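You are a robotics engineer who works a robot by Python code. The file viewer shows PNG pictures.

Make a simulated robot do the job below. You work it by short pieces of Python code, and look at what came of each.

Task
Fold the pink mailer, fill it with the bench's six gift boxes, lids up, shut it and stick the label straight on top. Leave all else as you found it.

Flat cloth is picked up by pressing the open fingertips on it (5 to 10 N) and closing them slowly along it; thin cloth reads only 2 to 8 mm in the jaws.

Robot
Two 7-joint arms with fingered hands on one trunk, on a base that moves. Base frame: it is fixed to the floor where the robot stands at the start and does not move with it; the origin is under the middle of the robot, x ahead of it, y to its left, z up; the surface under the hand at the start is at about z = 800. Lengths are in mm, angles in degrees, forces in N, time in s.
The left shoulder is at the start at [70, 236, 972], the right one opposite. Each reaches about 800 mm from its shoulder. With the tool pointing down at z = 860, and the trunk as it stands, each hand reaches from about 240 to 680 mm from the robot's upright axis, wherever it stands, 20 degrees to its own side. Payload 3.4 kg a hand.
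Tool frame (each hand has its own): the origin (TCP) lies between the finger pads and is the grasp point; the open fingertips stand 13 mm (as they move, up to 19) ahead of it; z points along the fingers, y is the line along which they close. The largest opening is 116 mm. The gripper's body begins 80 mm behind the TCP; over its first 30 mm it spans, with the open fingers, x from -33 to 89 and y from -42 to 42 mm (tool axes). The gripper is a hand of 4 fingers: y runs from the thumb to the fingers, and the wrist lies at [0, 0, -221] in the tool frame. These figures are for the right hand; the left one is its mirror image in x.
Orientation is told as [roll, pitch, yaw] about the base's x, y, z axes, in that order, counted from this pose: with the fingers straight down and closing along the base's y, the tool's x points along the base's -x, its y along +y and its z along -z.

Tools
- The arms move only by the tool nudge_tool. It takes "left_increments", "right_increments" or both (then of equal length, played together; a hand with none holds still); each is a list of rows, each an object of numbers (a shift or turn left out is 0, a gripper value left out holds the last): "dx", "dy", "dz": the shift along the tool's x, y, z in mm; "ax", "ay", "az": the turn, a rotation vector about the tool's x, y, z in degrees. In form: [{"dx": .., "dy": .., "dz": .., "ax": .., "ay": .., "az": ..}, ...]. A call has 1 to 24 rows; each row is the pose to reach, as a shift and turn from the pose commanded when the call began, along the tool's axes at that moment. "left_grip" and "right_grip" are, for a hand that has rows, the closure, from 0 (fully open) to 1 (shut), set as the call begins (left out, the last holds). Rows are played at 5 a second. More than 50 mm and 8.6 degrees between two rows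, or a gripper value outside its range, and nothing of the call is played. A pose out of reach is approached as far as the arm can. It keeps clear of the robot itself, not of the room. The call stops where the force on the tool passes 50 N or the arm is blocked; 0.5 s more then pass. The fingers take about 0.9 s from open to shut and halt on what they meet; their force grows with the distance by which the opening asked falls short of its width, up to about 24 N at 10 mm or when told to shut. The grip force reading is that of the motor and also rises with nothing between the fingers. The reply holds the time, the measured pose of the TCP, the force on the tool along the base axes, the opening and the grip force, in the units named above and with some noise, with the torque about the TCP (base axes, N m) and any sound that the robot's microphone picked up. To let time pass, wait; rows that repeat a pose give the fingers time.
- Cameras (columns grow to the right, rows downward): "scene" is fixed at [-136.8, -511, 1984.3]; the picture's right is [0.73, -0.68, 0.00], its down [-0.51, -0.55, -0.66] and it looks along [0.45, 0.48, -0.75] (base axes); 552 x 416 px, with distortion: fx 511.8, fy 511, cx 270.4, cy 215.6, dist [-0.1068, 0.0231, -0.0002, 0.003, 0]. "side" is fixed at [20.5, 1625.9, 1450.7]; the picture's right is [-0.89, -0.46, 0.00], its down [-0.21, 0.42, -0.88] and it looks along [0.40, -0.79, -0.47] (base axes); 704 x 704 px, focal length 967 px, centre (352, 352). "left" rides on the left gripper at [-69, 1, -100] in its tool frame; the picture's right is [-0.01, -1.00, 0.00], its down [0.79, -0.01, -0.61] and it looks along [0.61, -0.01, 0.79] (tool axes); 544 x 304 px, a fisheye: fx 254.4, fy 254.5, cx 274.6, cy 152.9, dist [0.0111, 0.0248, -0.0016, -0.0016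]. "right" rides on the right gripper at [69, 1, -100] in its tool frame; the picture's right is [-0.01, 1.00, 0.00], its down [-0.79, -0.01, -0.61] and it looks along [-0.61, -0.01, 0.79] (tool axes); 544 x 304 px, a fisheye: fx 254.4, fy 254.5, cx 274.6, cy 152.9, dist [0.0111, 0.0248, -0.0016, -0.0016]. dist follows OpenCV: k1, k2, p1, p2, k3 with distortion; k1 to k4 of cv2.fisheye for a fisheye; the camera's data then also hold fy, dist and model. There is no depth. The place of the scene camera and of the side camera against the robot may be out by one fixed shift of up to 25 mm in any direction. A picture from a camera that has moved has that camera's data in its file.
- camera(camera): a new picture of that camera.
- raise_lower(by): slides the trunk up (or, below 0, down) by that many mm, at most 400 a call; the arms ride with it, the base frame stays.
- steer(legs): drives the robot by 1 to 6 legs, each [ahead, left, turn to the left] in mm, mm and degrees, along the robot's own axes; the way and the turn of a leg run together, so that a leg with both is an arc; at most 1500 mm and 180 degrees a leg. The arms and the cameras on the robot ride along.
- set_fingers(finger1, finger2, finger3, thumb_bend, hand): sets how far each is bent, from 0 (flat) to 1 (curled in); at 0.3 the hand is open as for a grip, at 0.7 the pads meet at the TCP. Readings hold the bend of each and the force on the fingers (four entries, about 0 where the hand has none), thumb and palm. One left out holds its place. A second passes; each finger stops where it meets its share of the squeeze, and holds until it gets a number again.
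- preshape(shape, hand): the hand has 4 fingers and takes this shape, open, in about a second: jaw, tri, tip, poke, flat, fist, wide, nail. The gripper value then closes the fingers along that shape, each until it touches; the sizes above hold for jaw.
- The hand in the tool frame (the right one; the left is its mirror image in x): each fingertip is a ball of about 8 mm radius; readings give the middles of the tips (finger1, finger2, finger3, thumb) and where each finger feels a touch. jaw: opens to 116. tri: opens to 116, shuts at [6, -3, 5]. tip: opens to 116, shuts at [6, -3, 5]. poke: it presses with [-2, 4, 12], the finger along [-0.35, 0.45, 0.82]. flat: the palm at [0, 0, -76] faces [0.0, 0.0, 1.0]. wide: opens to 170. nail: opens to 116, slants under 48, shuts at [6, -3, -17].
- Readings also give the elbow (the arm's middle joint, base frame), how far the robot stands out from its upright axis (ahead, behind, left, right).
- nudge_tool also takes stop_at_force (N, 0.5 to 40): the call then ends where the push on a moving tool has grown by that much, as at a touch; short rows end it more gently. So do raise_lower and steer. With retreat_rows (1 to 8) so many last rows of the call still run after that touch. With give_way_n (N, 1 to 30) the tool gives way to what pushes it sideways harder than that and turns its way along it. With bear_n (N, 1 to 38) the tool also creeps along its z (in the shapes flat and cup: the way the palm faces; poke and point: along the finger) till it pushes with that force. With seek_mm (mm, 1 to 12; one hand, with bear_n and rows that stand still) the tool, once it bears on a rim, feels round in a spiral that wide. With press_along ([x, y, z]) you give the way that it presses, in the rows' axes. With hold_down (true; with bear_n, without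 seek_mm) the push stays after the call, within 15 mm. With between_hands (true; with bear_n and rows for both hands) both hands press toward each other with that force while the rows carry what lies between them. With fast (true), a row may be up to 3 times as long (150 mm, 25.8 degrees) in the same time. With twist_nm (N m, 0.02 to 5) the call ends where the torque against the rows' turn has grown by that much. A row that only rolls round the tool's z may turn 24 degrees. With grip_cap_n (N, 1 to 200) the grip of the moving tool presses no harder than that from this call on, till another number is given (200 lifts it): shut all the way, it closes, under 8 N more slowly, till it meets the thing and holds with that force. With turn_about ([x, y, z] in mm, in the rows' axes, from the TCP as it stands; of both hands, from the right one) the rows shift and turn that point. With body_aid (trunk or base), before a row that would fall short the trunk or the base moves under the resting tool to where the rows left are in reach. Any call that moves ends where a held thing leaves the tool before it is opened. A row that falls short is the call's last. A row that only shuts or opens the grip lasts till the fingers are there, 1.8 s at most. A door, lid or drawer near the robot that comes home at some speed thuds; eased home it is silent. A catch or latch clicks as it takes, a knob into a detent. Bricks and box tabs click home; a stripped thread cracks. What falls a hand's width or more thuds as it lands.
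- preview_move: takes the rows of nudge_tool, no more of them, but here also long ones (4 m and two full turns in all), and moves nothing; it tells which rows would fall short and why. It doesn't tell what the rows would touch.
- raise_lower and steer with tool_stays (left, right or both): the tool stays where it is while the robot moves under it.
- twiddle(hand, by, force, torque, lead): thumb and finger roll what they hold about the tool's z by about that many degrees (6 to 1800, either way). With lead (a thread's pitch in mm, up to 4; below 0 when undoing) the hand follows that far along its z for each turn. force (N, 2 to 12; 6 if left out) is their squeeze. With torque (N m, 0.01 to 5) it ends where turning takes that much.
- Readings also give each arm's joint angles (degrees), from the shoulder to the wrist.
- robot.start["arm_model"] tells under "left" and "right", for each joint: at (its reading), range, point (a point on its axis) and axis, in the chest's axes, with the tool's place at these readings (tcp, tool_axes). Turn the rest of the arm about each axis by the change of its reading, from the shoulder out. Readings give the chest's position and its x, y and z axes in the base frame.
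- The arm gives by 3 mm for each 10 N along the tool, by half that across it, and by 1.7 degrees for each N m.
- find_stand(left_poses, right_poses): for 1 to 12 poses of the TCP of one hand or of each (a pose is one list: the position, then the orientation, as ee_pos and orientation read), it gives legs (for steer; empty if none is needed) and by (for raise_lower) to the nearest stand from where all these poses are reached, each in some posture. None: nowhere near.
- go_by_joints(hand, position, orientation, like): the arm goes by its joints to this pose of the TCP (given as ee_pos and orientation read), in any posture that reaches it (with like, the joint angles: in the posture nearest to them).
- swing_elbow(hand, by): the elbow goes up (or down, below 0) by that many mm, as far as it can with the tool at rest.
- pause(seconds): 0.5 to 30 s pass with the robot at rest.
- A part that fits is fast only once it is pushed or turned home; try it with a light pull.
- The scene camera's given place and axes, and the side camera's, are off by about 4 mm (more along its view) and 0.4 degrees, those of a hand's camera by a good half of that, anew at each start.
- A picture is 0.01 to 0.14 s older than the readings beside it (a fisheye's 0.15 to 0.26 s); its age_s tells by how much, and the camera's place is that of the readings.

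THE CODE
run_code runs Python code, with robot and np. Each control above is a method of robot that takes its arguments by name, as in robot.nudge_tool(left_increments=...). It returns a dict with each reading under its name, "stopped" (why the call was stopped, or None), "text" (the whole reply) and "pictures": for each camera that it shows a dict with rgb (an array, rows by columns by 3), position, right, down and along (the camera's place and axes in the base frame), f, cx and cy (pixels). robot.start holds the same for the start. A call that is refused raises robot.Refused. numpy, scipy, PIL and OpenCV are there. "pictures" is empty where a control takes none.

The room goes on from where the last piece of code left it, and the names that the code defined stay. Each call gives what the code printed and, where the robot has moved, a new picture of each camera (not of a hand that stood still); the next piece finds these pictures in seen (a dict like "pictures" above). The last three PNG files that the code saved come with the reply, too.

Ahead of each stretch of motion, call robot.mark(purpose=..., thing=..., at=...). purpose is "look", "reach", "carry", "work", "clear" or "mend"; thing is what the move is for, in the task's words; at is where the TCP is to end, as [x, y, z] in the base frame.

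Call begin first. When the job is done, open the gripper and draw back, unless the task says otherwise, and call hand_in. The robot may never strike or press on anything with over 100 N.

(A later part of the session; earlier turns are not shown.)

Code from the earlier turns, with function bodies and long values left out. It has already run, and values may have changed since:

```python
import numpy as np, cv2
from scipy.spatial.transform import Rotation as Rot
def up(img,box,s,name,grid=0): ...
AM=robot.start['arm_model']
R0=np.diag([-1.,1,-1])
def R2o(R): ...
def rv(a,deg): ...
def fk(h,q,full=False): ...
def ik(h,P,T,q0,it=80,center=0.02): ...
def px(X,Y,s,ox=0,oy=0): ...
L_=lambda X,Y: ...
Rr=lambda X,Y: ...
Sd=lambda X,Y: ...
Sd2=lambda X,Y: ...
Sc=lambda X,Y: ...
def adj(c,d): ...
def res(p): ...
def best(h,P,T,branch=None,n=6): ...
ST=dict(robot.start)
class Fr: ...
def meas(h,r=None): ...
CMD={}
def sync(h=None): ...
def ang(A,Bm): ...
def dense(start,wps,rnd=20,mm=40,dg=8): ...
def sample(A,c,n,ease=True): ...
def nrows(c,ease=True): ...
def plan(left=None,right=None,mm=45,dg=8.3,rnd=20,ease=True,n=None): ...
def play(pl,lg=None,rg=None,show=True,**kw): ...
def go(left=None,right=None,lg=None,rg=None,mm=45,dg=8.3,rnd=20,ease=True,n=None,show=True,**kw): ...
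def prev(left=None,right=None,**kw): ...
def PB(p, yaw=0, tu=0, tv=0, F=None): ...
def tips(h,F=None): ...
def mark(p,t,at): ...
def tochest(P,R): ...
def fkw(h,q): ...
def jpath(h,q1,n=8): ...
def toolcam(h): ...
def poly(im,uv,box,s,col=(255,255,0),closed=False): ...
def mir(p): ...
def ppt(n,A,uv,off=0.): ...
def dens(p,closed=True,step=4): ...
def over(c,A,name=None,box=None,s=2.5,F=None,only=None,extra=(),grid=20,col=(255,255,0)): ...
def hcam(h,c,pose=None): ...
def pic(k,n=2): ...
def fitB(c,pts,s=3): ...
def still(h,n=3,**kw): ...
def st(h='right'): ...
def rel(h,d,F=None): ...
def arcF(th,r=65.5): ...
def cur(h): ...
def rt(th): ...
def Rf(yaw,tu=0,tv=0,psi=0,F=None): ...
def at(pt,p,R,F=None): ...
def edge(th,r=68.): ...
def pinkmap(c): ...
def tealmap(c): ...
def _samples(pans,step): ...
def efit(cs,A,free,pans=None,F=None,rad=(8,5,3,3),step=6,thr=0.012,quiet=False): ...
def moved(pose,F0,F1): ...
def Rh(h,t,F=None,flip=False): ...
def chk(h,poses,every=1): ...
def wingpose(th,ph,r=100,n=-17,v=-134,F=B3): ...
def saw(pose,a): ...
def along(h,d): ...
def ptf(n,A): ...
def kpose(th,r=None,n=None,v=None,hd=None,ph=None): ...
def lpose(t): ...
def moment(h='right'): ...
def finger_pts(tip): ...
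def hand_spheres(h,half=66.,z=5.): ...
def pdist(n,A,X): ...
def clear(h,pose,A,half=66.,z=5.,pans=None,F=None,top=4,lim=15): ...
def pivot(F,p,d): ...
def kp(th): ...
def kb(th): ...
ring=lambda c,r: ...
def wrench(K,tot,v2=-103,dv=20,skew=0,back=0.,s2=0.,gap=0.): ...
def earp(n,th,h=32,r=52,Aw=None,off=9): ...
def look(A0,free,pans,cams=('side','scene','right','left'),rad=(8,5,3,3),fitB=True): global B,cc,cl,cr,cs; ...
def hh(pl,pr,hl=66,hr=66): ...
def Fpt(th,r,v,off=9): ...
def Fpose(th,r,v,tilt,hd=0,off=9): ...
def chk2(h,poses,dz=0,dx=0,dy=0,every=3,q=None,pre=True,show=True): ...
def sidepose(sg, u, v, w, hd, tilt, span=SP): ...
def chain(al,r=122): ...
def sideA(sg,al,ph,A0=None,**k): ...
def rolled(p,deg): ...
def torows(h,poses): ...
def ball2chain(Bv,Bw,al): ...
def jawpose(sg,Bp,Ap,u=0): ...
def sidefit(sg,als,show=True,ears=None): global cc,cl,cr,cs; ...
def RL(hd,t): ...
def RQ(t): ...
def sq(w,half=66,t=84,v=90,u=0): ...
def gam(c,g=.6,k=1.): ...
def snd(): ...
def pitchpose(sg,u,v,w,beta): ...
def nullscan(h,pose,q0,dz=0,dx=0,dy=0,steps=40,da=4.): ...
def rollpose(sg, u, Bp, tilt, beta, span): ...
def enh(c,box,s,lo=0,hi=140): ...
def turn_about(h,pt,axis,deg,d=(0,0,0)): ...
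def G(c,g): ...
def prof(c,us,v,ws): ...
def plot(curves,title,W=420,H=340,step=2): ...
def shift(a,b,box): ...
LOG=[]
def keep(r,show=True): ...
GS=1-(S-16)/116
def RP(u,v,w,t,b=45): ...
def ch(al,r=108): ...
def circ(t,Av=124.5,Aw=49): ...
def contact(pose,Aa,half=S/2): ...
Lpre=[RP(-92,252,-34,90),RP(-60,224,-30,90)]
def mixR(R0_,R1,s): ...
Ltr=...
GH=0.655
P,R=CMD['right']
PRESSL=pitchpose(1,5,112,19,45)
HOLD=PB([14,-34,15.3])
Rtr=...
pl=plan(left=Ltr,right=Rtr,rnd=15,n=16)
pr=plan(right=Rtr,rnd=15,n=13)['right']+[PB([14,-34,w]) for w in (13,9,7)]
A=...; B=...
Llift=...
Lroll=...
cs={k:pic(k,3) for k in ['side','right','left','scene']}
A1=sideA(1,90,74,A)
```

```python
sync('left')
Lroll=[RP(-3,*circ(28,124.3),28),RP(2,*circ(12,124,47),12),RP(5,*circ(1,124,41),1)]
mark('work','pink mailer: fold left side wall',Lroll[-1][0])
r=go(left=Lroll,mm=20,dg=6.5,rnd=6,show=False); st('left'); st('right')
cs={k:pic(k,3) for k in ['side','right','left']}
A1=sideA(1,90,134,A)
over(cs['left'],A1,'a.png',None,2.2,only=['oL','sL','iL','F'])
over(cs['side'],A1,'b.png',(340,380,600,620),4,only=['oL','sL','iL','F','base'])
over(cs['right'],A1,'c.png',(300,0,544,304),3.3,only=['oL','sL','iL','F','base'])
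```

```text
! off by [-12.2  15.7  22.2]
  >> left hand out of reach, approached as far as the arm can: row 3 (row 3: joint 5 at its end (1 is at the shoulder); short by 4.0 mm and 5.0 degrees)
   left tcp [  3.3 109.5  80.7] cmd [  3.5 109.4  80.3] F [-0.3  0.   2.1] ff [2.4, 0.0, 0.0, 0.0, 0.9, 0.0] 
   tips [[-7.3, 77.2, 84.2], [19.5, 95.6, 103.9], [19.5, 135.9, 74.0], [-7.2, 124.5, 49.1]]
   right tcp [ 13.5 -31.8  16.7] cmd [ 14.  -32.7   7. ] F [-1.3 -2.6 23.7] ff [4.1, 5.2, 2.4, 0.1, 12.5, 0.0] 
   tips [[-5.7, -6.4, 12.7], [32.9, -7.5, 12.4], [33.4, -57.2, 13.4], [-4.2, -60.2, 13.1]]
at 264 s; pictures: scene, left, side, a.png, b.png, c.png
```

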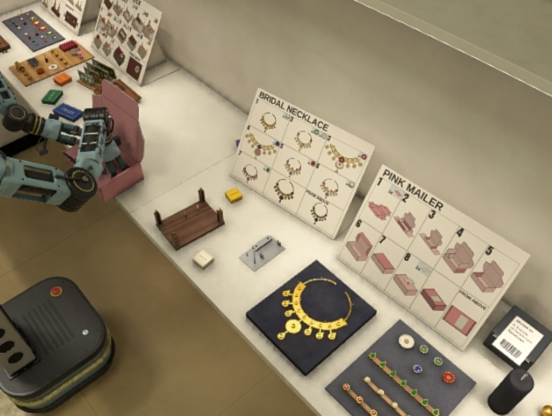

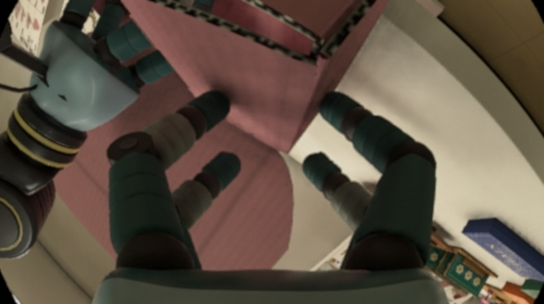

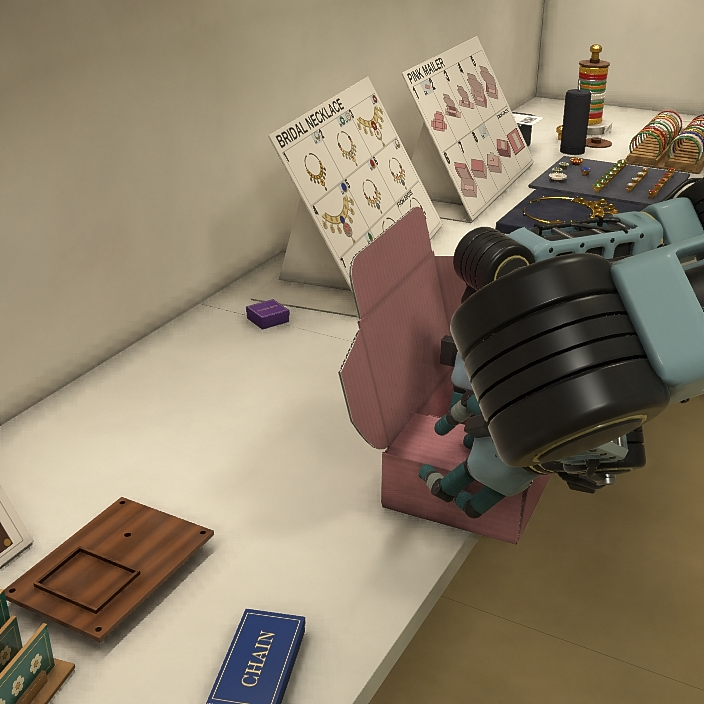

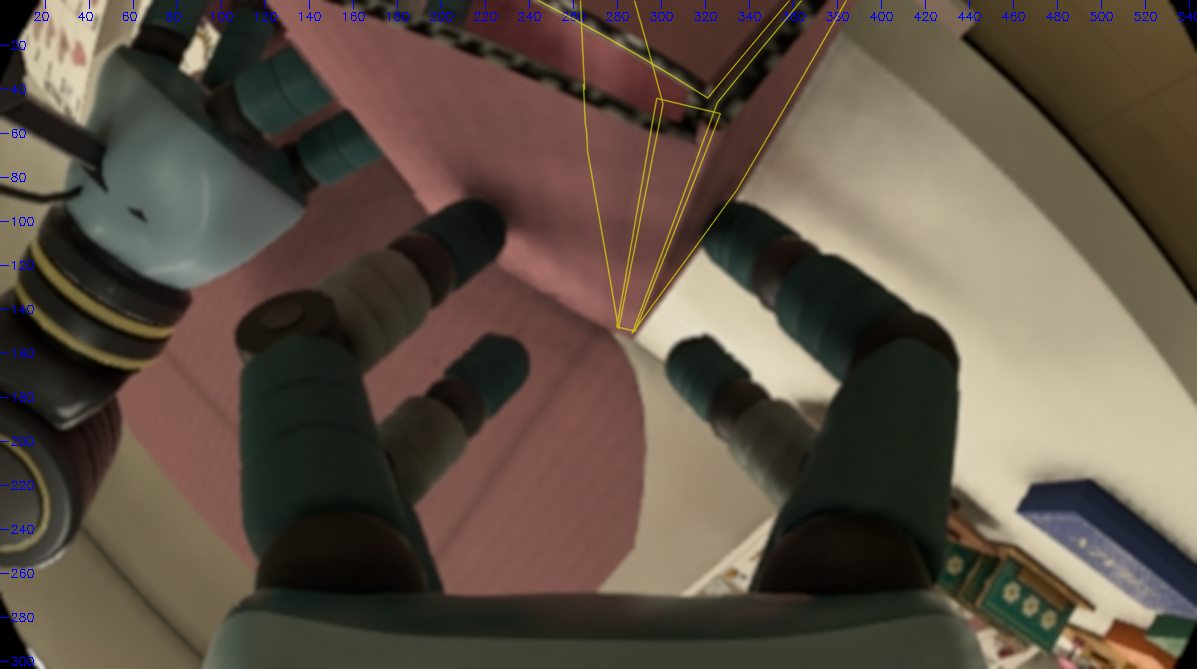

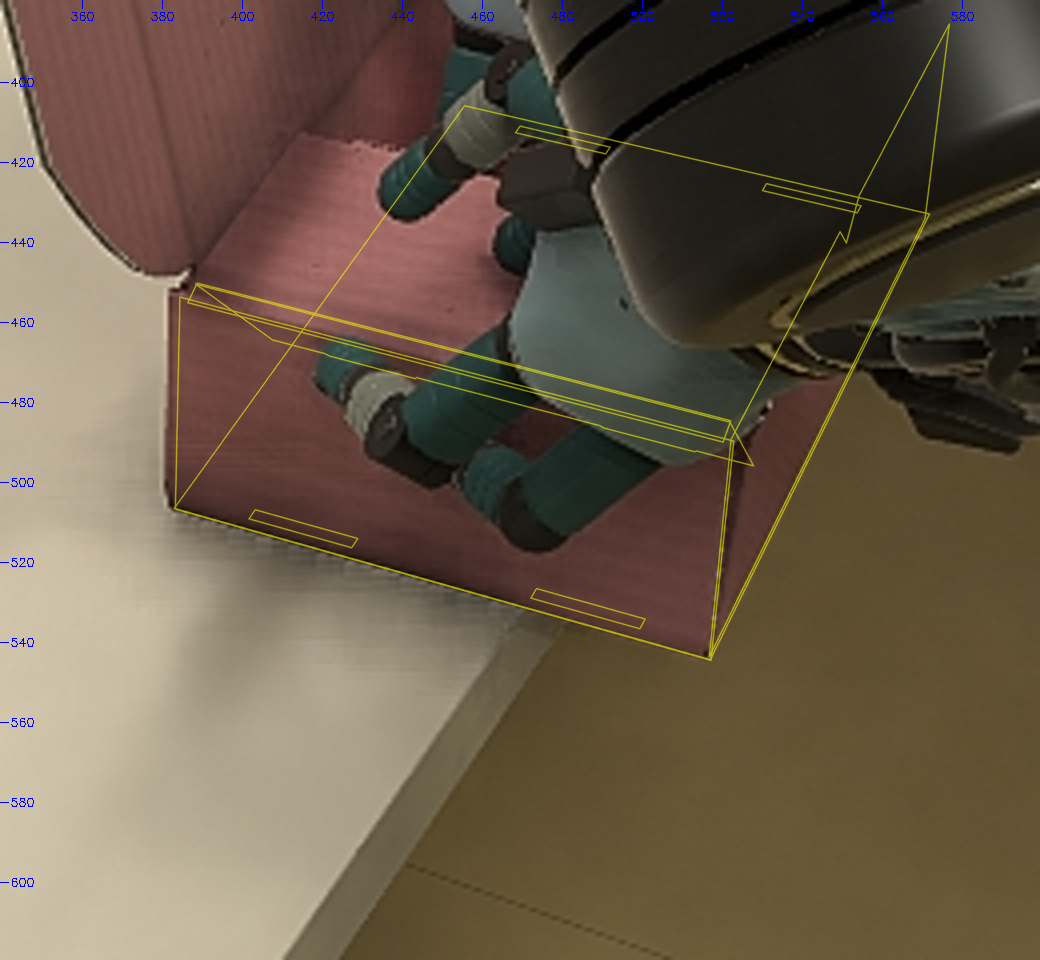

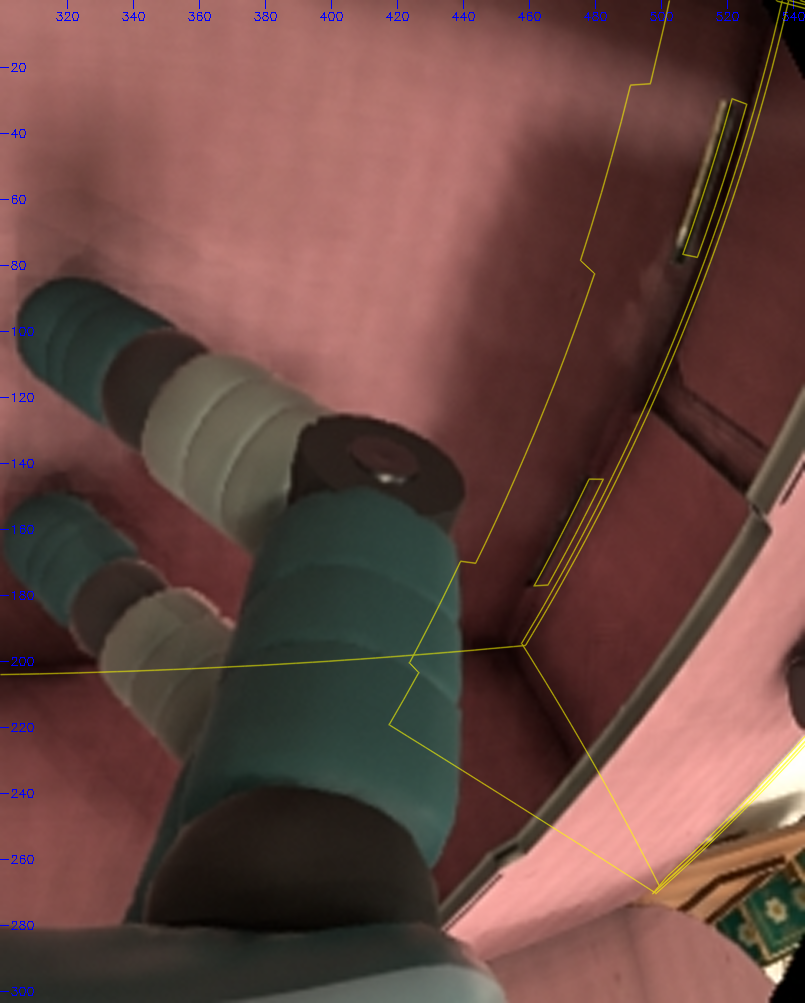

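```python
print(ST['left_joint angles'],ST['left_elbow'],ST['left_fingertips'],ST['left_gripper_width'],ST['chest position'])
print(LOG[-2].split('left_joint angles')[1][:120])
nullscan('left',meas('left'),ST['left_joint angles'],steps=60,da=4.)
```

```text
[82.8, 48.9, -133.1, 125.8, 163.2, 51.2, -116.1] [130.0, 1181.0, 1190.3] [[-18.9, 28.2, 4.0], [18.9, 24.9, 3.9], [18.7, -25.3, 4.2], [-19.2, -30.7, 4.5]] 42.0 [-139.3, 758.0, 1235.1]
: [26.8, 62.6, -74.9, 125.9, 160.6, 34.0, -139.1]
left_elbow: [14.2, 1222.1, 1102.4]
right_ee_pos: [319.6, 711.3, 816.1]
-60 [ -25   -1   -9  126  197   50 -250] marg -78 elbow [-450.  259.  175.]
-55 [ -22   11  -14  126  195   47 -236] marg -64 elbow [-435.  313.  176.]
-50 [ -19   22  -20  126  191   45 -221] marg -49 elbow [-412.  360.  184.]
-45 [ -14   33  -27  126  187   43 -207] marg -35 elbow [-384.  400.  199.]
-40 [  -7   41  -35  126  183   42 -193] marg -21 elbow [-354.  430.  218.]
-35 [   1   49  -45  126  179   42 -180] marg -15 elbow [-325.  451.  240.]
-30 [  12   54  -56  126  175   43 -169] marg -11 elbow [-297.  465.  262.]
-25 [  23   57  -69  126  172   43 -159] marg -8 elbow [-272.  472.  283.]
-20 [  35   59  -82  126  170   44 -151] marg -6 elbow [-250.  475.  303.]
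-15 [  48   59  -95  126  168   45 -143] marg -4 elbow [-228.  474.  323.]
-10 [  60   58 -108  126  166   47 -134] marg -2 elbow [-207.  470.  344.]
-5 [  72   55 -121  126  164   49 -126] marg 0 elbow [-185.  460.  366.]
0 [  83   49 -133  126  163   51 -116] marg 1 elbow [-161.  444.  393.]
5 [  92   42 -144  126  162   54 -105] marg 2 elbow [-136.  419.  422.]
10 [ 100   32 -153  126  161   57  -93] marg -6 elbow [-115.  381.  451.]
15 [ 105   20 -161  126  162   61  -80] marg -14 elbow [-99. 333. 478.]
20 [ 109    8 -167  126  163   64  -67] marg -20 elbow [-94. 276. 498.]
25 [ 111   -6 -173  126  166   68  -54] marg -26 elbow [-100.  216.  508.]
30 [ 112  -19 -178  126  169   70  -41] marg -31 elbow [-118.  157.  507.]
35 [ 112  -33 -184  126  172   72  -28] marg -37 elbow [-146.  103.  496.]
40 [ 110  -46 -191  126  176   74  -15] marg -44 elbow [-181.   58.  475.]
45 [ 105  -58 -200  126  180   74   -4] marg -53 elbow [-219.   27.  449.]
50 [  96  -66 -212  126  183   74    6] marg -65 elbow [-251.   10.  424.]
55 [  84  -72 -225  126  185   73   12] marg -78 elbow [-274.    3.  404.]
60 [  71  -74 -240  126  186   73   17] marg -93 elbow [-290.    0.  390.]
at 264 s; pictures: none, as the robot has not moved
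```

```python
def family(h,pose,q0,d=(0,0,0),steps=50,da=5.):
    d=np.array(d,float); P,T=tochest(pose[0]-d,pose[1]); rg=np.array(AM[h]['range']); out=[]
    def solve(q):
        for k in range(60):
            p,R,pts,axs=fk(h,q,True); e=np.r_[(P-p)/200,Rot.from_matrix(T@R.T).as_rotvec()]; J=np.vstack([np.cross(axs,p-pts).T/200,axs.T])
            dq=J.T@np.linalg.solve(J@J.T+1e-4*np.eye(6),e); n=np.abs(dq).max(); q=q+np.degrees(dq*min(1,.2/max(n,1e-9)))
            if n<1e-4: break
        return q,J
    q,J=solve(np.array(q0,float)); out=[q]
    for sgn in (1,-1):
        qq=q.copy(); JJ=J; last=None
        for i in range(steps):
            nv=np.linalg.svd(JJ)[2][-1]; nv=nv*(sgn if last is None else np.sign(nv@last)); last=nv
            qq,JJ=solve(qq+nv*da); out.append(qq.copy())
    Q=np.array(out); m=np.minimum(Q-rg[:,0],rg[:,1]-Q).min(1); i=m.argmax(); return round(m[i]),Q[i].round().astype(int)
q0=ST['left_joint angles']
for d in [(0,0,0),(0,-100,0),(0,-200,0),(-100,0,0),(-100,-150,0),(0,0,-150),(0,0,100)]:
    print(d,[family('left',RP(5,*circ(t,124,45),t,b),q0,d) for t,b in ((28,45),(1,45),(1,20),(1,0))])
```

```text
(0, 0, 0) [(-9, array([  95,   35, -144,  124,  173,   57, -111])), (-14, array([  37,   36,  -81,  117,  178,   82, -184])), (-25, array([ 126,  -30, -172,  107,  186,    4,  -61])), (-51, array([  34,   16,  -45,   90,  215,  103, -223]))]
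(0, -100, 0) [(2, array([  92,   64, -142,  126,  162,   40, -125])), (-15, array([  29,   56,  -72,  125,  179,   69, -187])), (-29, array([ 123,   -8, -176,  115,  192,   12,  -89])), (41, array([  79,   44, -106,   97,   80,  -67,  -32]))]
(0, -200, 0) [(7, array([  91,   85, -138,  120,  157,   18, -134])), (-13, array([ 106,   59, -158,  126,  177,   51, -147])), (-34, array([ 124,   17, -181,  115,  197,   12, -120])), (47, array([ 74,  59, -98,  97,  79, -68, -46]))]
(-100, 0, 0) [(-10, array([ 105,   16, -156,  104,  174,   40,  -89])), (-22, array([  42,   29,  -72,   98,  185,   71, -194])), (-47, array([  43,   19,  -55,   82,  210,   83, -219])), (-61, array([  53,    7,  -51,   54,  223,   91, -233]))]
(-100, -150, 0) [(4, array([  97,   57, -143,  104,  160,   22, -114])), (-24, array([ 112,   15, -169,  107,  188,   40, -112])), (5, array([ 103,   35, -142,   91,   79,  -35,  -23])), (46, array([  77,   35, -100,   65,   89,  -69,  -56]))]
(0, 0, -150) [(-16, array([ 149,   -1, -163,  141,  179,   42,  -63])), (-23, array([ 171,  -45, -151,  133,  187,   17,  -41])), (-44, array([  37,   16,  -40,  118,  207,  118, -216])), (-52, array([  41,    6,  -31,   99,  213,  129, -224]))]
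(0, 0, 100) [(5, array([  49,   44, -108,  104,  159,   47, -133])), (-5, array([  33,   31,  -86,   99,  169,   69, -176])), (-34, array([ 102,  -32, -181,   92,  198,    9,  -72])), (-52, array([  33,   15,  -53,   74,  215,   85, -224]))]
at 264 s; pictures: none, as the robot has not moved
```

```python
print([l for l in LOG[0].split('\n') if 'left_joint' in l or 'left_elbow' in l])
def PP(t,b,w=17,v=112,u=5):
    R=B.R@rv([1,0,0],-t)@rv([0,1,0],-b)@rv([0,0,1],180)@R0
    return at((-19,0,3),[u,v,w],R)
for d in [(0,0,195),(40,0,195),(0,-80,195),(0,80,195),(0,160,195),(40,100,100)]:
    print(d,[family('left',p,q0,d) for p in (RP(-3,*circ(30,124,48),30,45),RP(5,*circ(5,124,42),5,47),PP(0,47),PP(8,50))])
```

```text
['left_joint angles: [-14.1, 15.0, 5.0, 55.3, 135.7, -69.3, -139.9]', 'left_elbow: [-102.8, 1066.6, 974.7]']
(0, 0, 195) [(25, array([  22,   35,  -83,   82,  139,   31, -132])), (10, array([  25,   23,  -85,   74,  154,   52, -162])), (11, array([  26,   19,  -88,   65,  153,   51, -161])), (22, array([  23,   21,  -86,   65,  142,   46, -149]))]
(40, 0, 195) [(30, array([   9,   36,  -71,   87,  134,   31, -139])), (12, array([  23,   25,  -90,   80,  152,   58, -158])), (13, array([  22,   22,  -90,   71,  150,   56, -159])), (24, array([  19,   24,  -88,   72,  140,   51, -148]))]
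(0, -80, 195) [(36, array([  24,   46,  -86,   84,  128,   26, -117])), (12, array([  23,   35,  -83,   81,  152,   46, -160])), (14, array([  24,   31,  -86,   71,  150,   46, -158])), (26, array([  21,   33,  -83,   70,  138,   40, -144]))]
(0, 80, 195) [(22, array([  15,   21,  -72,   75,  142,   32, -148])), (9, array([  26,    8,  -86,   62,  154,   55, -163])), (10, array([  26,    3,  -90,   51,  154,   53, -161])), (20, array([  22,    7,  -84,   53,  142,   47, -152]))]
(0, 160, 195) [(24, array([  17,    6,  -73,   63,  140,   35, -148])), (11, array([  27,  -12,  -86,   39,  153,   52, -161])), (2, array([  26,  -21,  -86,   18,  149,   45, -157])), (8, array([  25,  -15,  -89,   25,  142,   44, -144]))]
(40, 100, 100) [(11, array([  15,   29,  -74,  103,  153,   51, -161])), (2, array([  30,   16,  -90,   92,  162,   76, -170])), (1, array([  29,   14,  -91,   85,  161,   75, -171])), (9, array([  26,   18,  -90,   88,  154,   69, -163]))]
at 264 s; pictures: none, as the robot has not moved
```

```python
print(family('right',meas('right'),ST['right_joint angles'],(0,0,188)), family('left',meas('left'),q0,(0,0,90)), family('left',meas('left'),q0,(0,0,188)))
mark('work','pink mailer: fold left side wall',meas('left')[0])
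r=keep(robot.raise_lower(by=188,tool_stays='both')); snd(); st('left'); st('right'); print(ST['left_joint angles'],ST['right_joint angles'],ST['trunk travel left (down, up)'])
```

```text
(8, array([ 45, -15, -95,  10,  71, -50, -60])) (14, array([  61,   45, -122,  108,  150,   46, -113])) (34, array([  23,   38,  -84,   83,  130,   28, -119]))
t=266.8 stop=None
  l pos [304.0, 852.6, 880.1] ori [45.8, 34.7, -147.6] F [0.7, 0.6, 2.8] w 43.1 gf 0.7
  r pos [320.1, 712.8, 816.8] ori [-0.2, -0.1, 2.2] F [-2.6, -3.2, 28.4] w 38.9 gf 0.1
   sounds: ['right hand out of reach, approached as far as the arm can: row 1']
   left tcp [  3.3 109.9  80.1] cmd [  3.5 109.4  80.3] F [0.7 0.6 2.8] ff [2.2, 0.0, 0.0, 0.0, 0.3, 0.0] 
   tips [[-6.3, 77.8, 82.6], [19.5, 93.8, 105.1], [19.9, 137.6, 72.5], [-7.3, 125.2, 49.7]]
   right tcp [ 14.2 -30.4  16.8] cmd [ 14.  -32.7   7. ] F [-2.7 -3.1 28.4] ff [5.6, 6.1, 3.3, 0.1, 13.4, 0.0] 
   tips [[-4.9, -5.1, 12.8], [33.3, -5.7, 12.6], [33.5, -56.2, 12.8], [-3.4, -58.9, 13.2]]
[58.7, 33.7, -130.6, 92.7, 142.7, 47.8, -96.7] [39.8, -2.3, -66.9, 38.3, 39.5, -64.8, -51.7] [-897.0, 43.0]
at 267 s; pictures: scene, side
```

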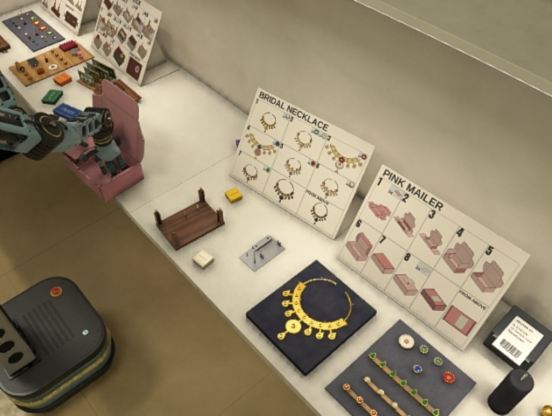

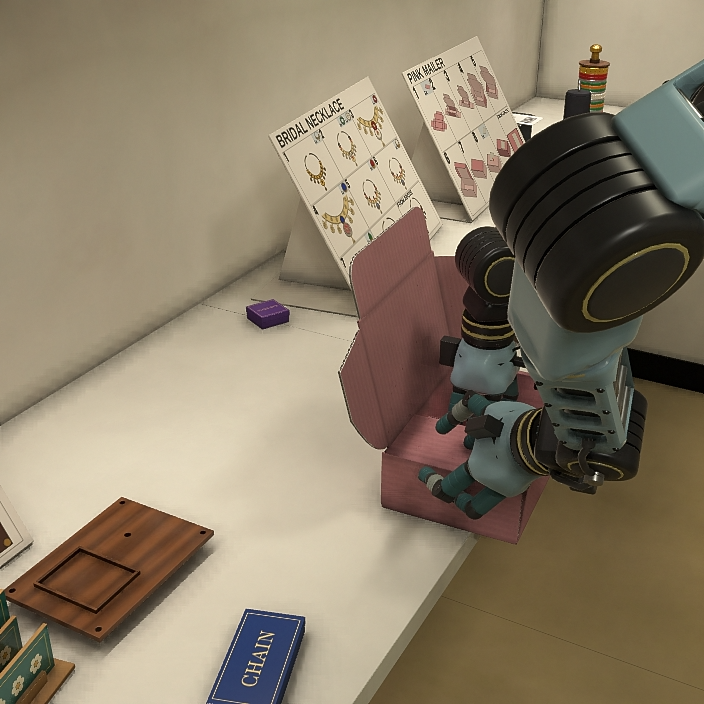

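```python
sync('left'); print(ST['left_fingertips'])
S=59.
for tl,bb in ((3,46),(6,48),(10,50)):
    Lroll=[RP(-2,*circ(24,124.3,47),24,45),RP(5,*circ(tl+2,124,41),tl+2,bb),PP(tl,bb,w=30,v=111),PP(tl,bb,w=10,v=112.5)]
    print(tl,bb,[family('left',p,ST['left_joint angles']) for p in Lroll])
    prev(left=Lroll,mm=20,dg=6.5,rnd=6)
```

```text
[[-18.7, 27.4, 5.3], [19.1, 27.7, 3.8], [18.9, -26.9, 4.4], [-18.5, -30.3, 3.5]]
3 46 [(10, array([  25,   38,  -83,   92,  154,   41, -151])), (3, array([  27,   27,  -85,   86,  161,   57, -168])), (4, array([  27,   28,  -85,   83,  159,   56, -168])), (6, array([  25,   25,  -84,   77,  157,   53, -166]))]
8 rows; every row is in reach
left fingertips at the last pose, as now bent (base frame): [[309.0, 826.0, 810.0], [335.0, 830.0, 838.0], [332.0, 883.0, 835.0], [306.0, 885.0, 808.0]]
6 48 [(10, array([  25,   38,  -83,   92,  154,   41, -151])), (8, array([  26,   29,  -84,   86,  156,   55, -164])), (8, array([  25,   28,  -84,   83,  155,   53, -164])), (11, array([  26,   26,  -87,   77,  153,   51, -159]))]
8 rows; every row is in reach
left fingertips at the last pose, as now bent (base frame): [[309.0, 826.0, 811.0], [334.0, 831.0, 840.0], [331.0, 885.0, 834.0], [306.0, 885.0, 806.0]]
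10 50 [(10, array([  25,   38,  -83,   92,  154,   41, -151])), (13, array([  23,   30,  -83,   87,  151,   52, -159])), (14, array([  23,   30,  -83,   83,  149,   50, -158])), (17, array([  24,   27,  -85,   77,  147,   48, -153]))]
8 rows; every row is in reach
left fingertips at the last pose, as now bent (base frame): [[309.0, 826.0, 813.0], [332.0, 833.0, 842.0], [330.0, 887.0, 833.0], [306.0, 885.0, 804.0]]
at 267 s; pictures: scene, side
```

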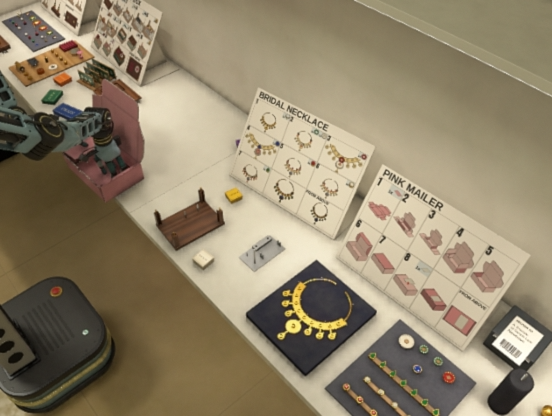

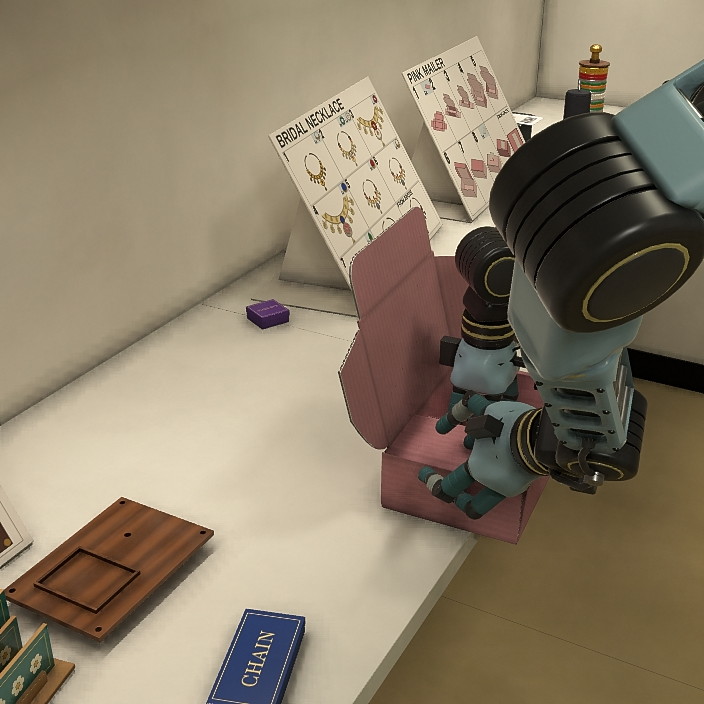

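```python
Lroll=[RP(-2,*circ(24,124.3,47),24,45),RP(5,*circ(3,124,40),3,46)]
mark('work','pink mailer: fold left side wall',PP(3,46,w=28,v=111.5)[0])
r=go(left=Lroll,mm=18,dg=6.5,rnd=6,show=False); st('left'); print(ST['left_joint angles'])
c1=pic('right',2)
if not r['stopped'] and max(ST['left_finger forces'])<7 and np.linalg.norm(meas('left')[0]-CMD['left'][0])<5:
    sync('left')
    pl=plan(left=[PP(3,46,w=28,v=111.5)],n=4)
    r=play(pl,lg=1.0,grip_cap_n=10,show=False); st('left'); st('right'); print(ST['left_fingertips'])
cs={k:pic(k,3) for k in ['side','right','left']}
up(G(cs['right'],.7),(300,0,544,304),3.3,'a.png',20)
up(G(c1,.7),(300,0,544,304),3.3,'b.png',20)
up(G(cs['side'],.7),(340,380,600,620),4,'c.png',20)
```

```text
left tcp [13.7 94.2 58.7] cmd [14.6 95.4 58.7] F [-0.   1.6  3.9] ff [2.9, 0.1, 1.5, 0.0, 0.4, 0.1] 
   tips [[4.1, 66.5, 43.9], [29.9, 67.1, 71.0], [30.0, 123.8, 67.6], [4.3, 124.6, 41.9]]
[33.4, 26.1, -93.2, 85.2, 164.5, 61.5, -164.9]
   left tcp [ 15.5 108.9  48.9] cmd [ 16.  112.3  43.7] F [-0.4 -4.8 10.7] ff [10.0, 1.7, 3.4, 0.1, 0.4, 0.0] 
   tips [[4.2, 91.6, 34.3], [29.7, 99.0, 63.0], [30.0, 124.7, 60.9], [4.4, 125.7, 33.0]]
   right tcp [ 14.3 -30.9  16.8] cmd [ 14.  -32.7   7. ] F [-0.9 -2.  25.6] ff [4.4, 5.1, 2.6, 0.1, 13.5, 0.0] 
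   tips [[-4.8, -5.6, 12.9], [32.8, -6.0, 12.0], [33.8, -56.4, 12.8], [-3.4, -58.1, 13.0]]
[[-19.1, 16.4, 2.6], [19.6, 10.8, 1.0], [19.4, -15.0, 1.6], [-18.4, -17.7, 2.2]]
at 270 s; pictures: scene, left, side, a.png, b.png, c.png
```

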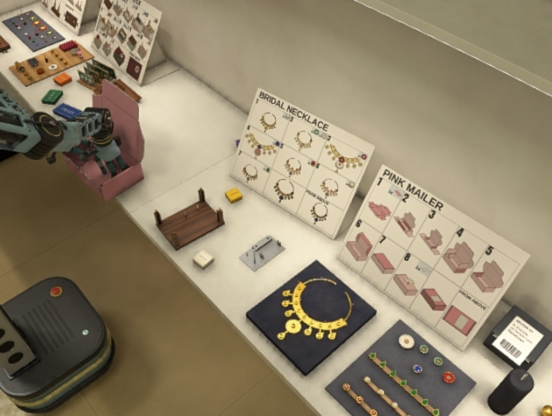

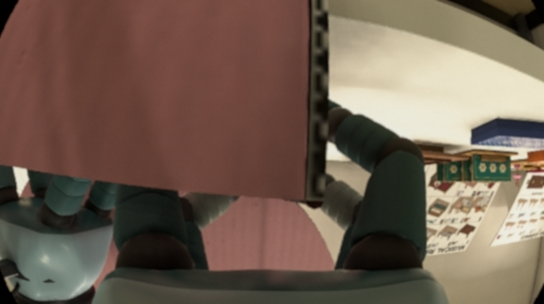

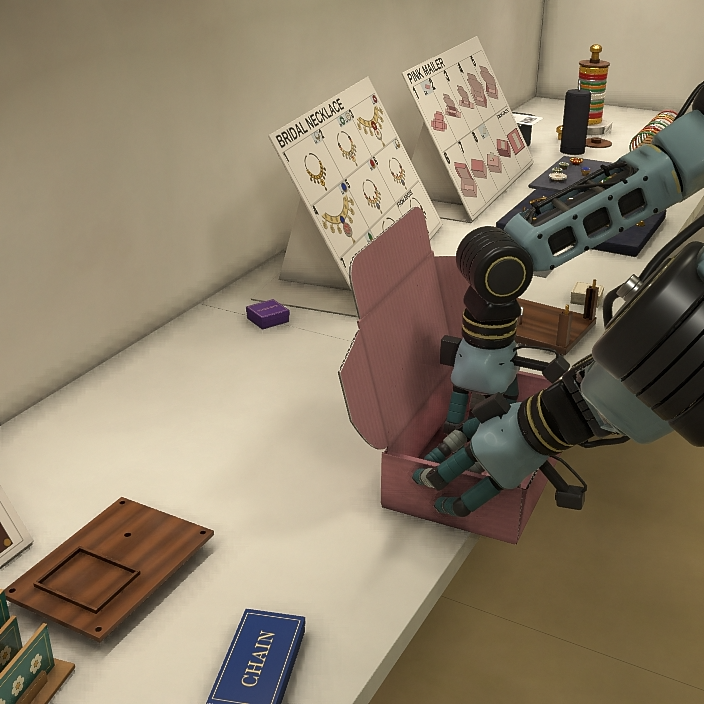

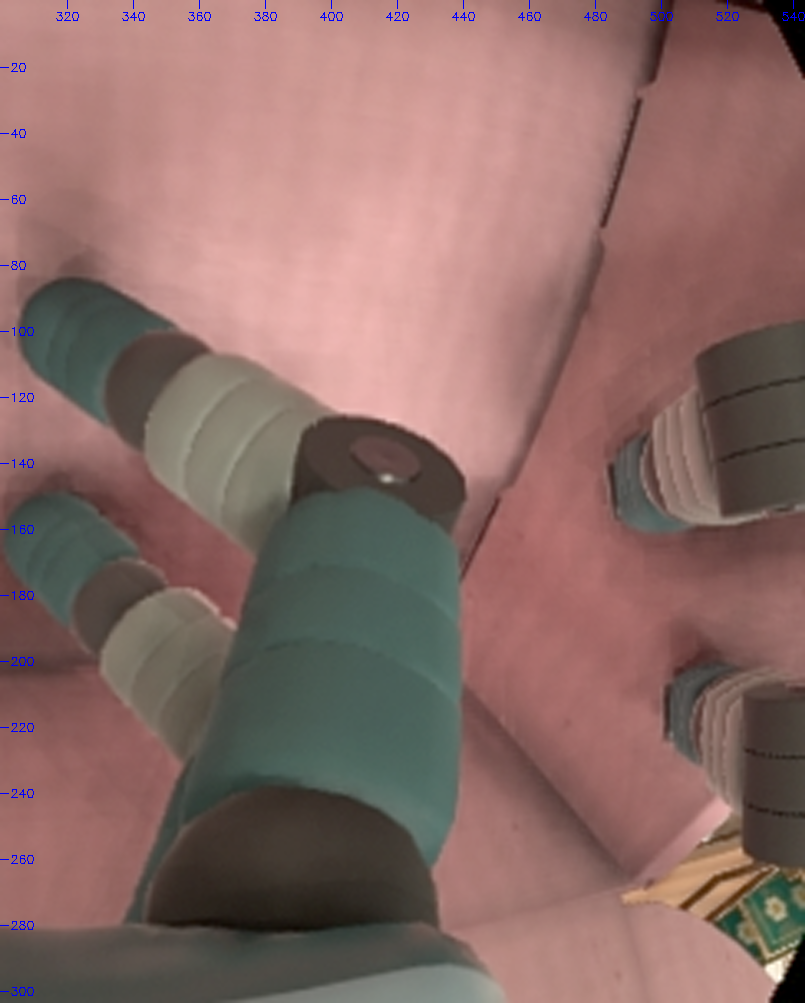

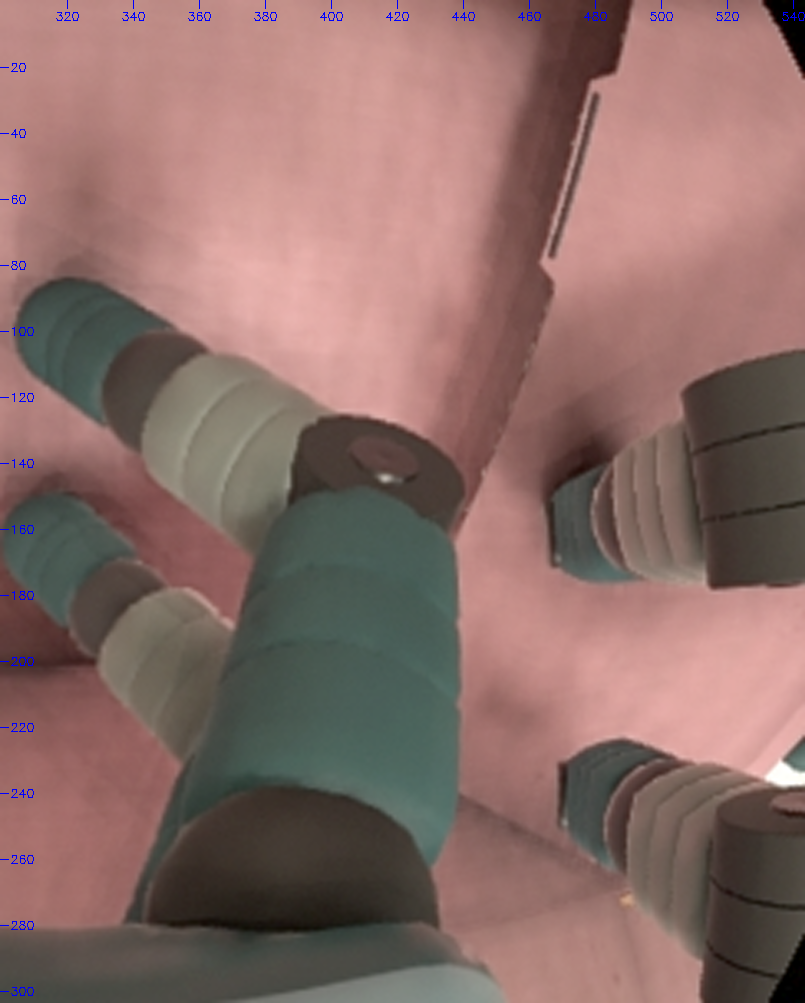

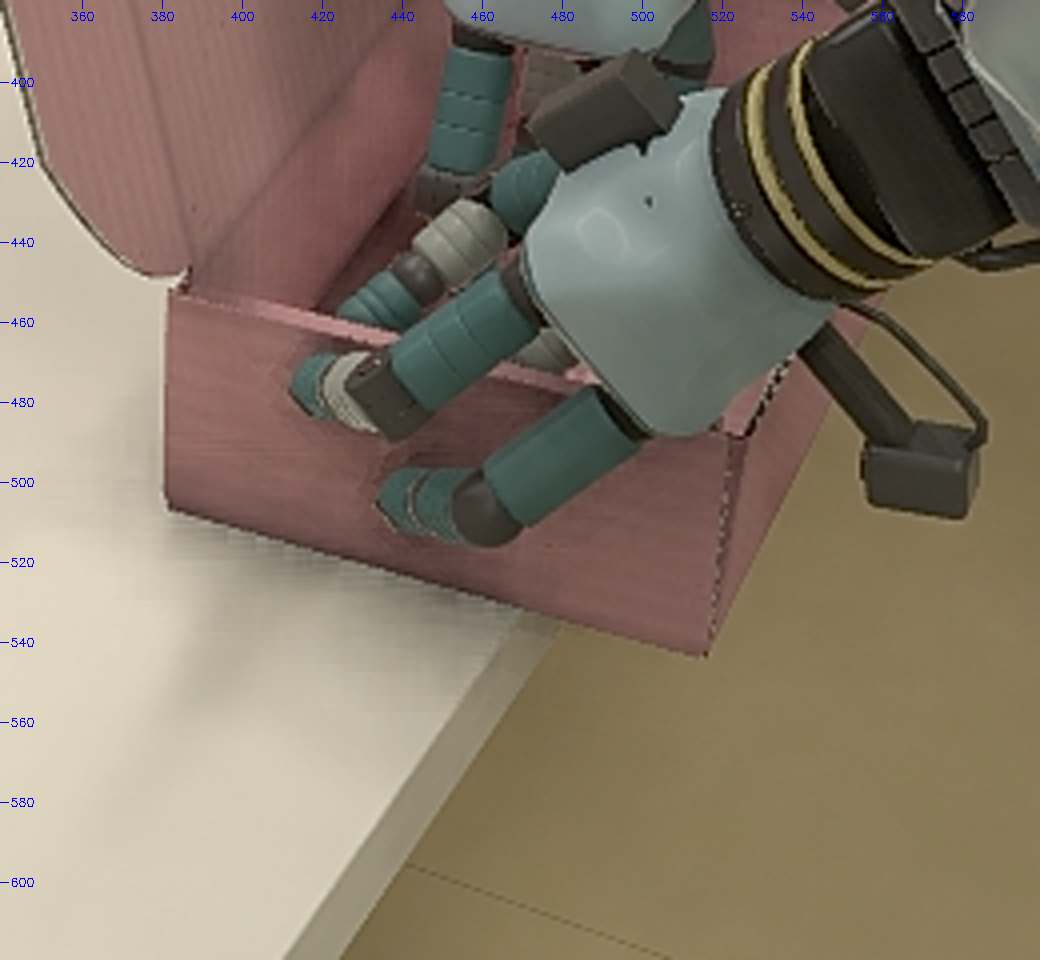

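```python
Lp=[rel('left',[0,0,d]) for d in (2,3,3,3)]
r=play({'left':Lp},lg=1.0,grip_cap_n=24,show=False); st('left'); print(ST['left_fingertips'],ST['left_joint angles'])
cs={k:pic(k,3) for k in ['side','right','left']}
up(G(cs['right'],.7),(400,0,544,304),3.6,'a.png',20)
up(G(cs['left'],.7),(0,0,544,304),2.2,'b.png',20)
print(LOG[-1][-400:])
```

```text
left tcp [ 17.2 109.3  48.4] cmd [ 16.  112.3  46.7] F [ 2.8 -4.9  1.2] ff [19.6, 12.1, 15.1, 0.0, 10.4, 0.0] 
   tips [[5.1, 92.8, 34.0], [31.0, 101.4, 62.9], [31.6, 123.8, 59.3], [5.2, 123.8, 34.0]]
[[-19.5, 15.5, 1.9], [19.6, 8.8, 0.3], [18.5, -13.8, 2.3], [-18.0, -15.4, 0.6]] [32.6, 27.9, -93.4, 83.7, 161.8, 57.8, -162.0]
7, -2.5, -66.9, 38.1, 39.5, -64.6, -51.7]
right_elbow: [107.9, 555.4, 1188.8]
left joints allow a turn about the tool's z of: [10.0, -250.0]
trunk travel left (down, up): [-897.0, 43.0]
robot x, y, heading: [-141.3, 758.9, -1.3]
stands out: [511.0, 263.0, 404.0, 297.0]
chest position: [-141.5, 757.9, 1389.9]
chest axes: [[0.9998, -0.0216, 0.0011], [0.0216, 0.9998, 0.0005], [-0.0011, -0.0005, 1.0]]
at 271 s; pictures: scene, side, a.png, b.png
```

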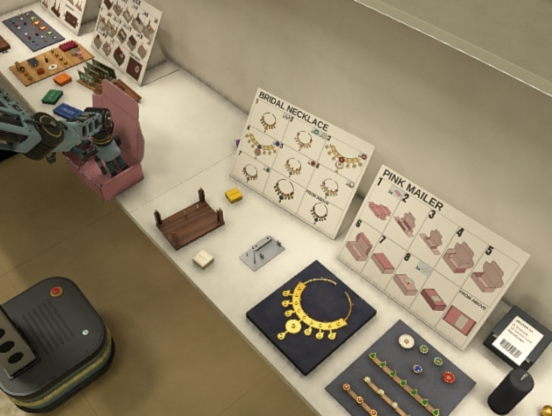

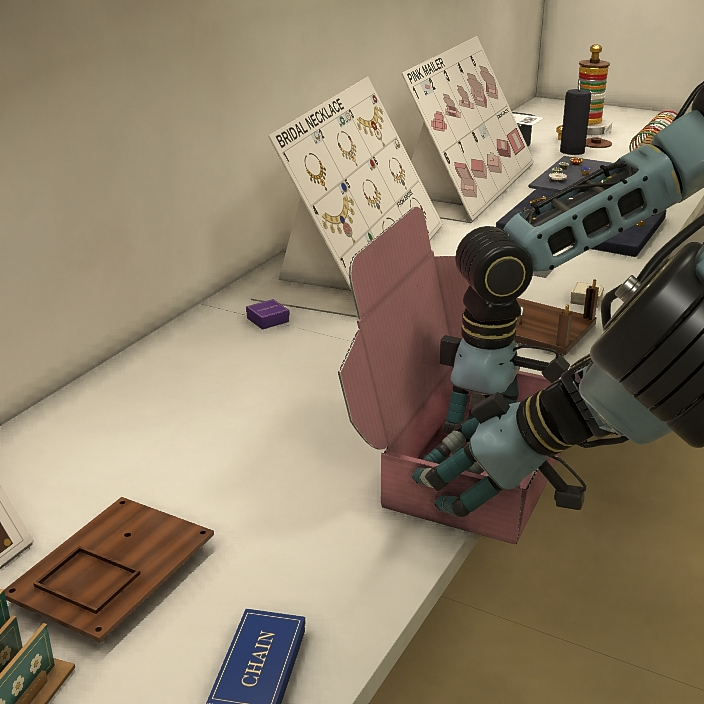

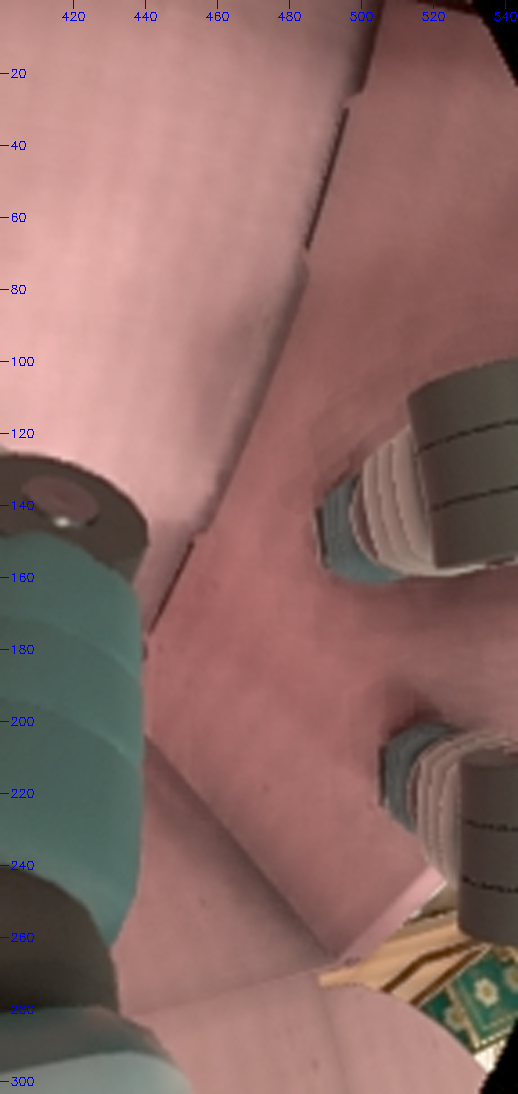

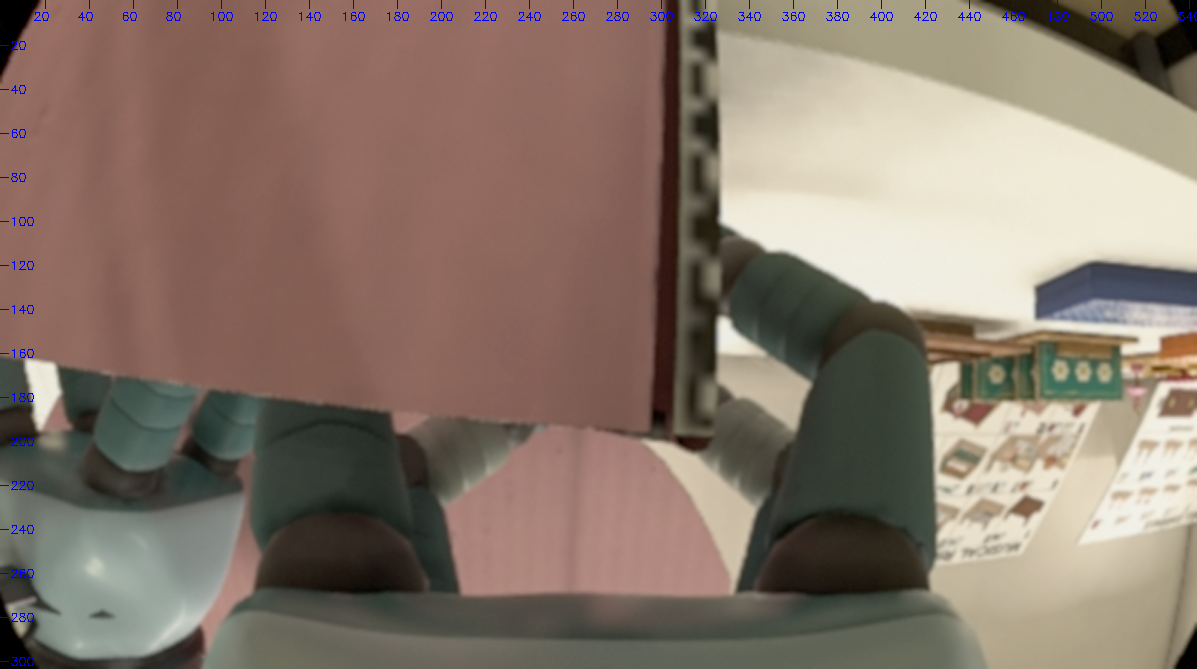

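```python
mark('mend','pink mailer: press left inner wall out',PP(3,46,w=20,v=111.5)[0])
Lp=[PP(3,46,w=30,v=109),PP(3,46,w=24,v=107),PP(3,46,w=17.5,v=106.5)]
r=play({'left':Lp},lg=0.79,show=False); st('left')
Lp=[PP(3,46,w=w,v=v) for w,v in ((18,108),(19.5,110.5),(20.5,111.5),(20.5,111.5))]
r=play({'left':Lp},lg=1.0,grip_cap_n=24,show=False); st('left'); print(ST['left_fingertips'],ST['left_joint angles'])
cs={k:pic(k,3) for k in ['side','right','left']}
up(G(cs['right'],.7),(400,0,544,304),3.6,'a.png',20)
up(G(cs['left'],.7),(0,0,544,304),2.2,'b.png',20)
```

```text
left tcp [ 17.5 106.   36.3] cmd [ 16.  107.3  33.2] F [-0.8  0.  10.5] ff [10.3, 2.0, 7.4, 0.1, 3.0, 0.0] 
   tips [[6.1, 87.6, 22.6], [30.9, 95.8, 50.0], [31.9, 123.9, 47.1], [5.8, 124.1, 20.7]]
   left tcp [ 18.1 109.3  38.2] cmd [ 16.  112.3  36.2] F [ 3.  -6.7  4.8] ff [20.7, 14.6, 16.5, 0.1, 11.2, 0.0] 
   tips [[5.9, 91.6, 24.9], [31.3, 100.9, 52.8], [32.8, 124.9, 49.5], [7.2, 125.8, 23.3]]
[[-18.8, 16.9, 1.1], [19.3, 9.3, -0.2], [19.0, -14.8, 2.2], [-17.5, -17.4, 1.7]] [31.9, 26.4, -93.4, 80.4, 160.7, 56.3, -160.9]
at 273 s; pictures: scene, left, side, a.png, b.png
```

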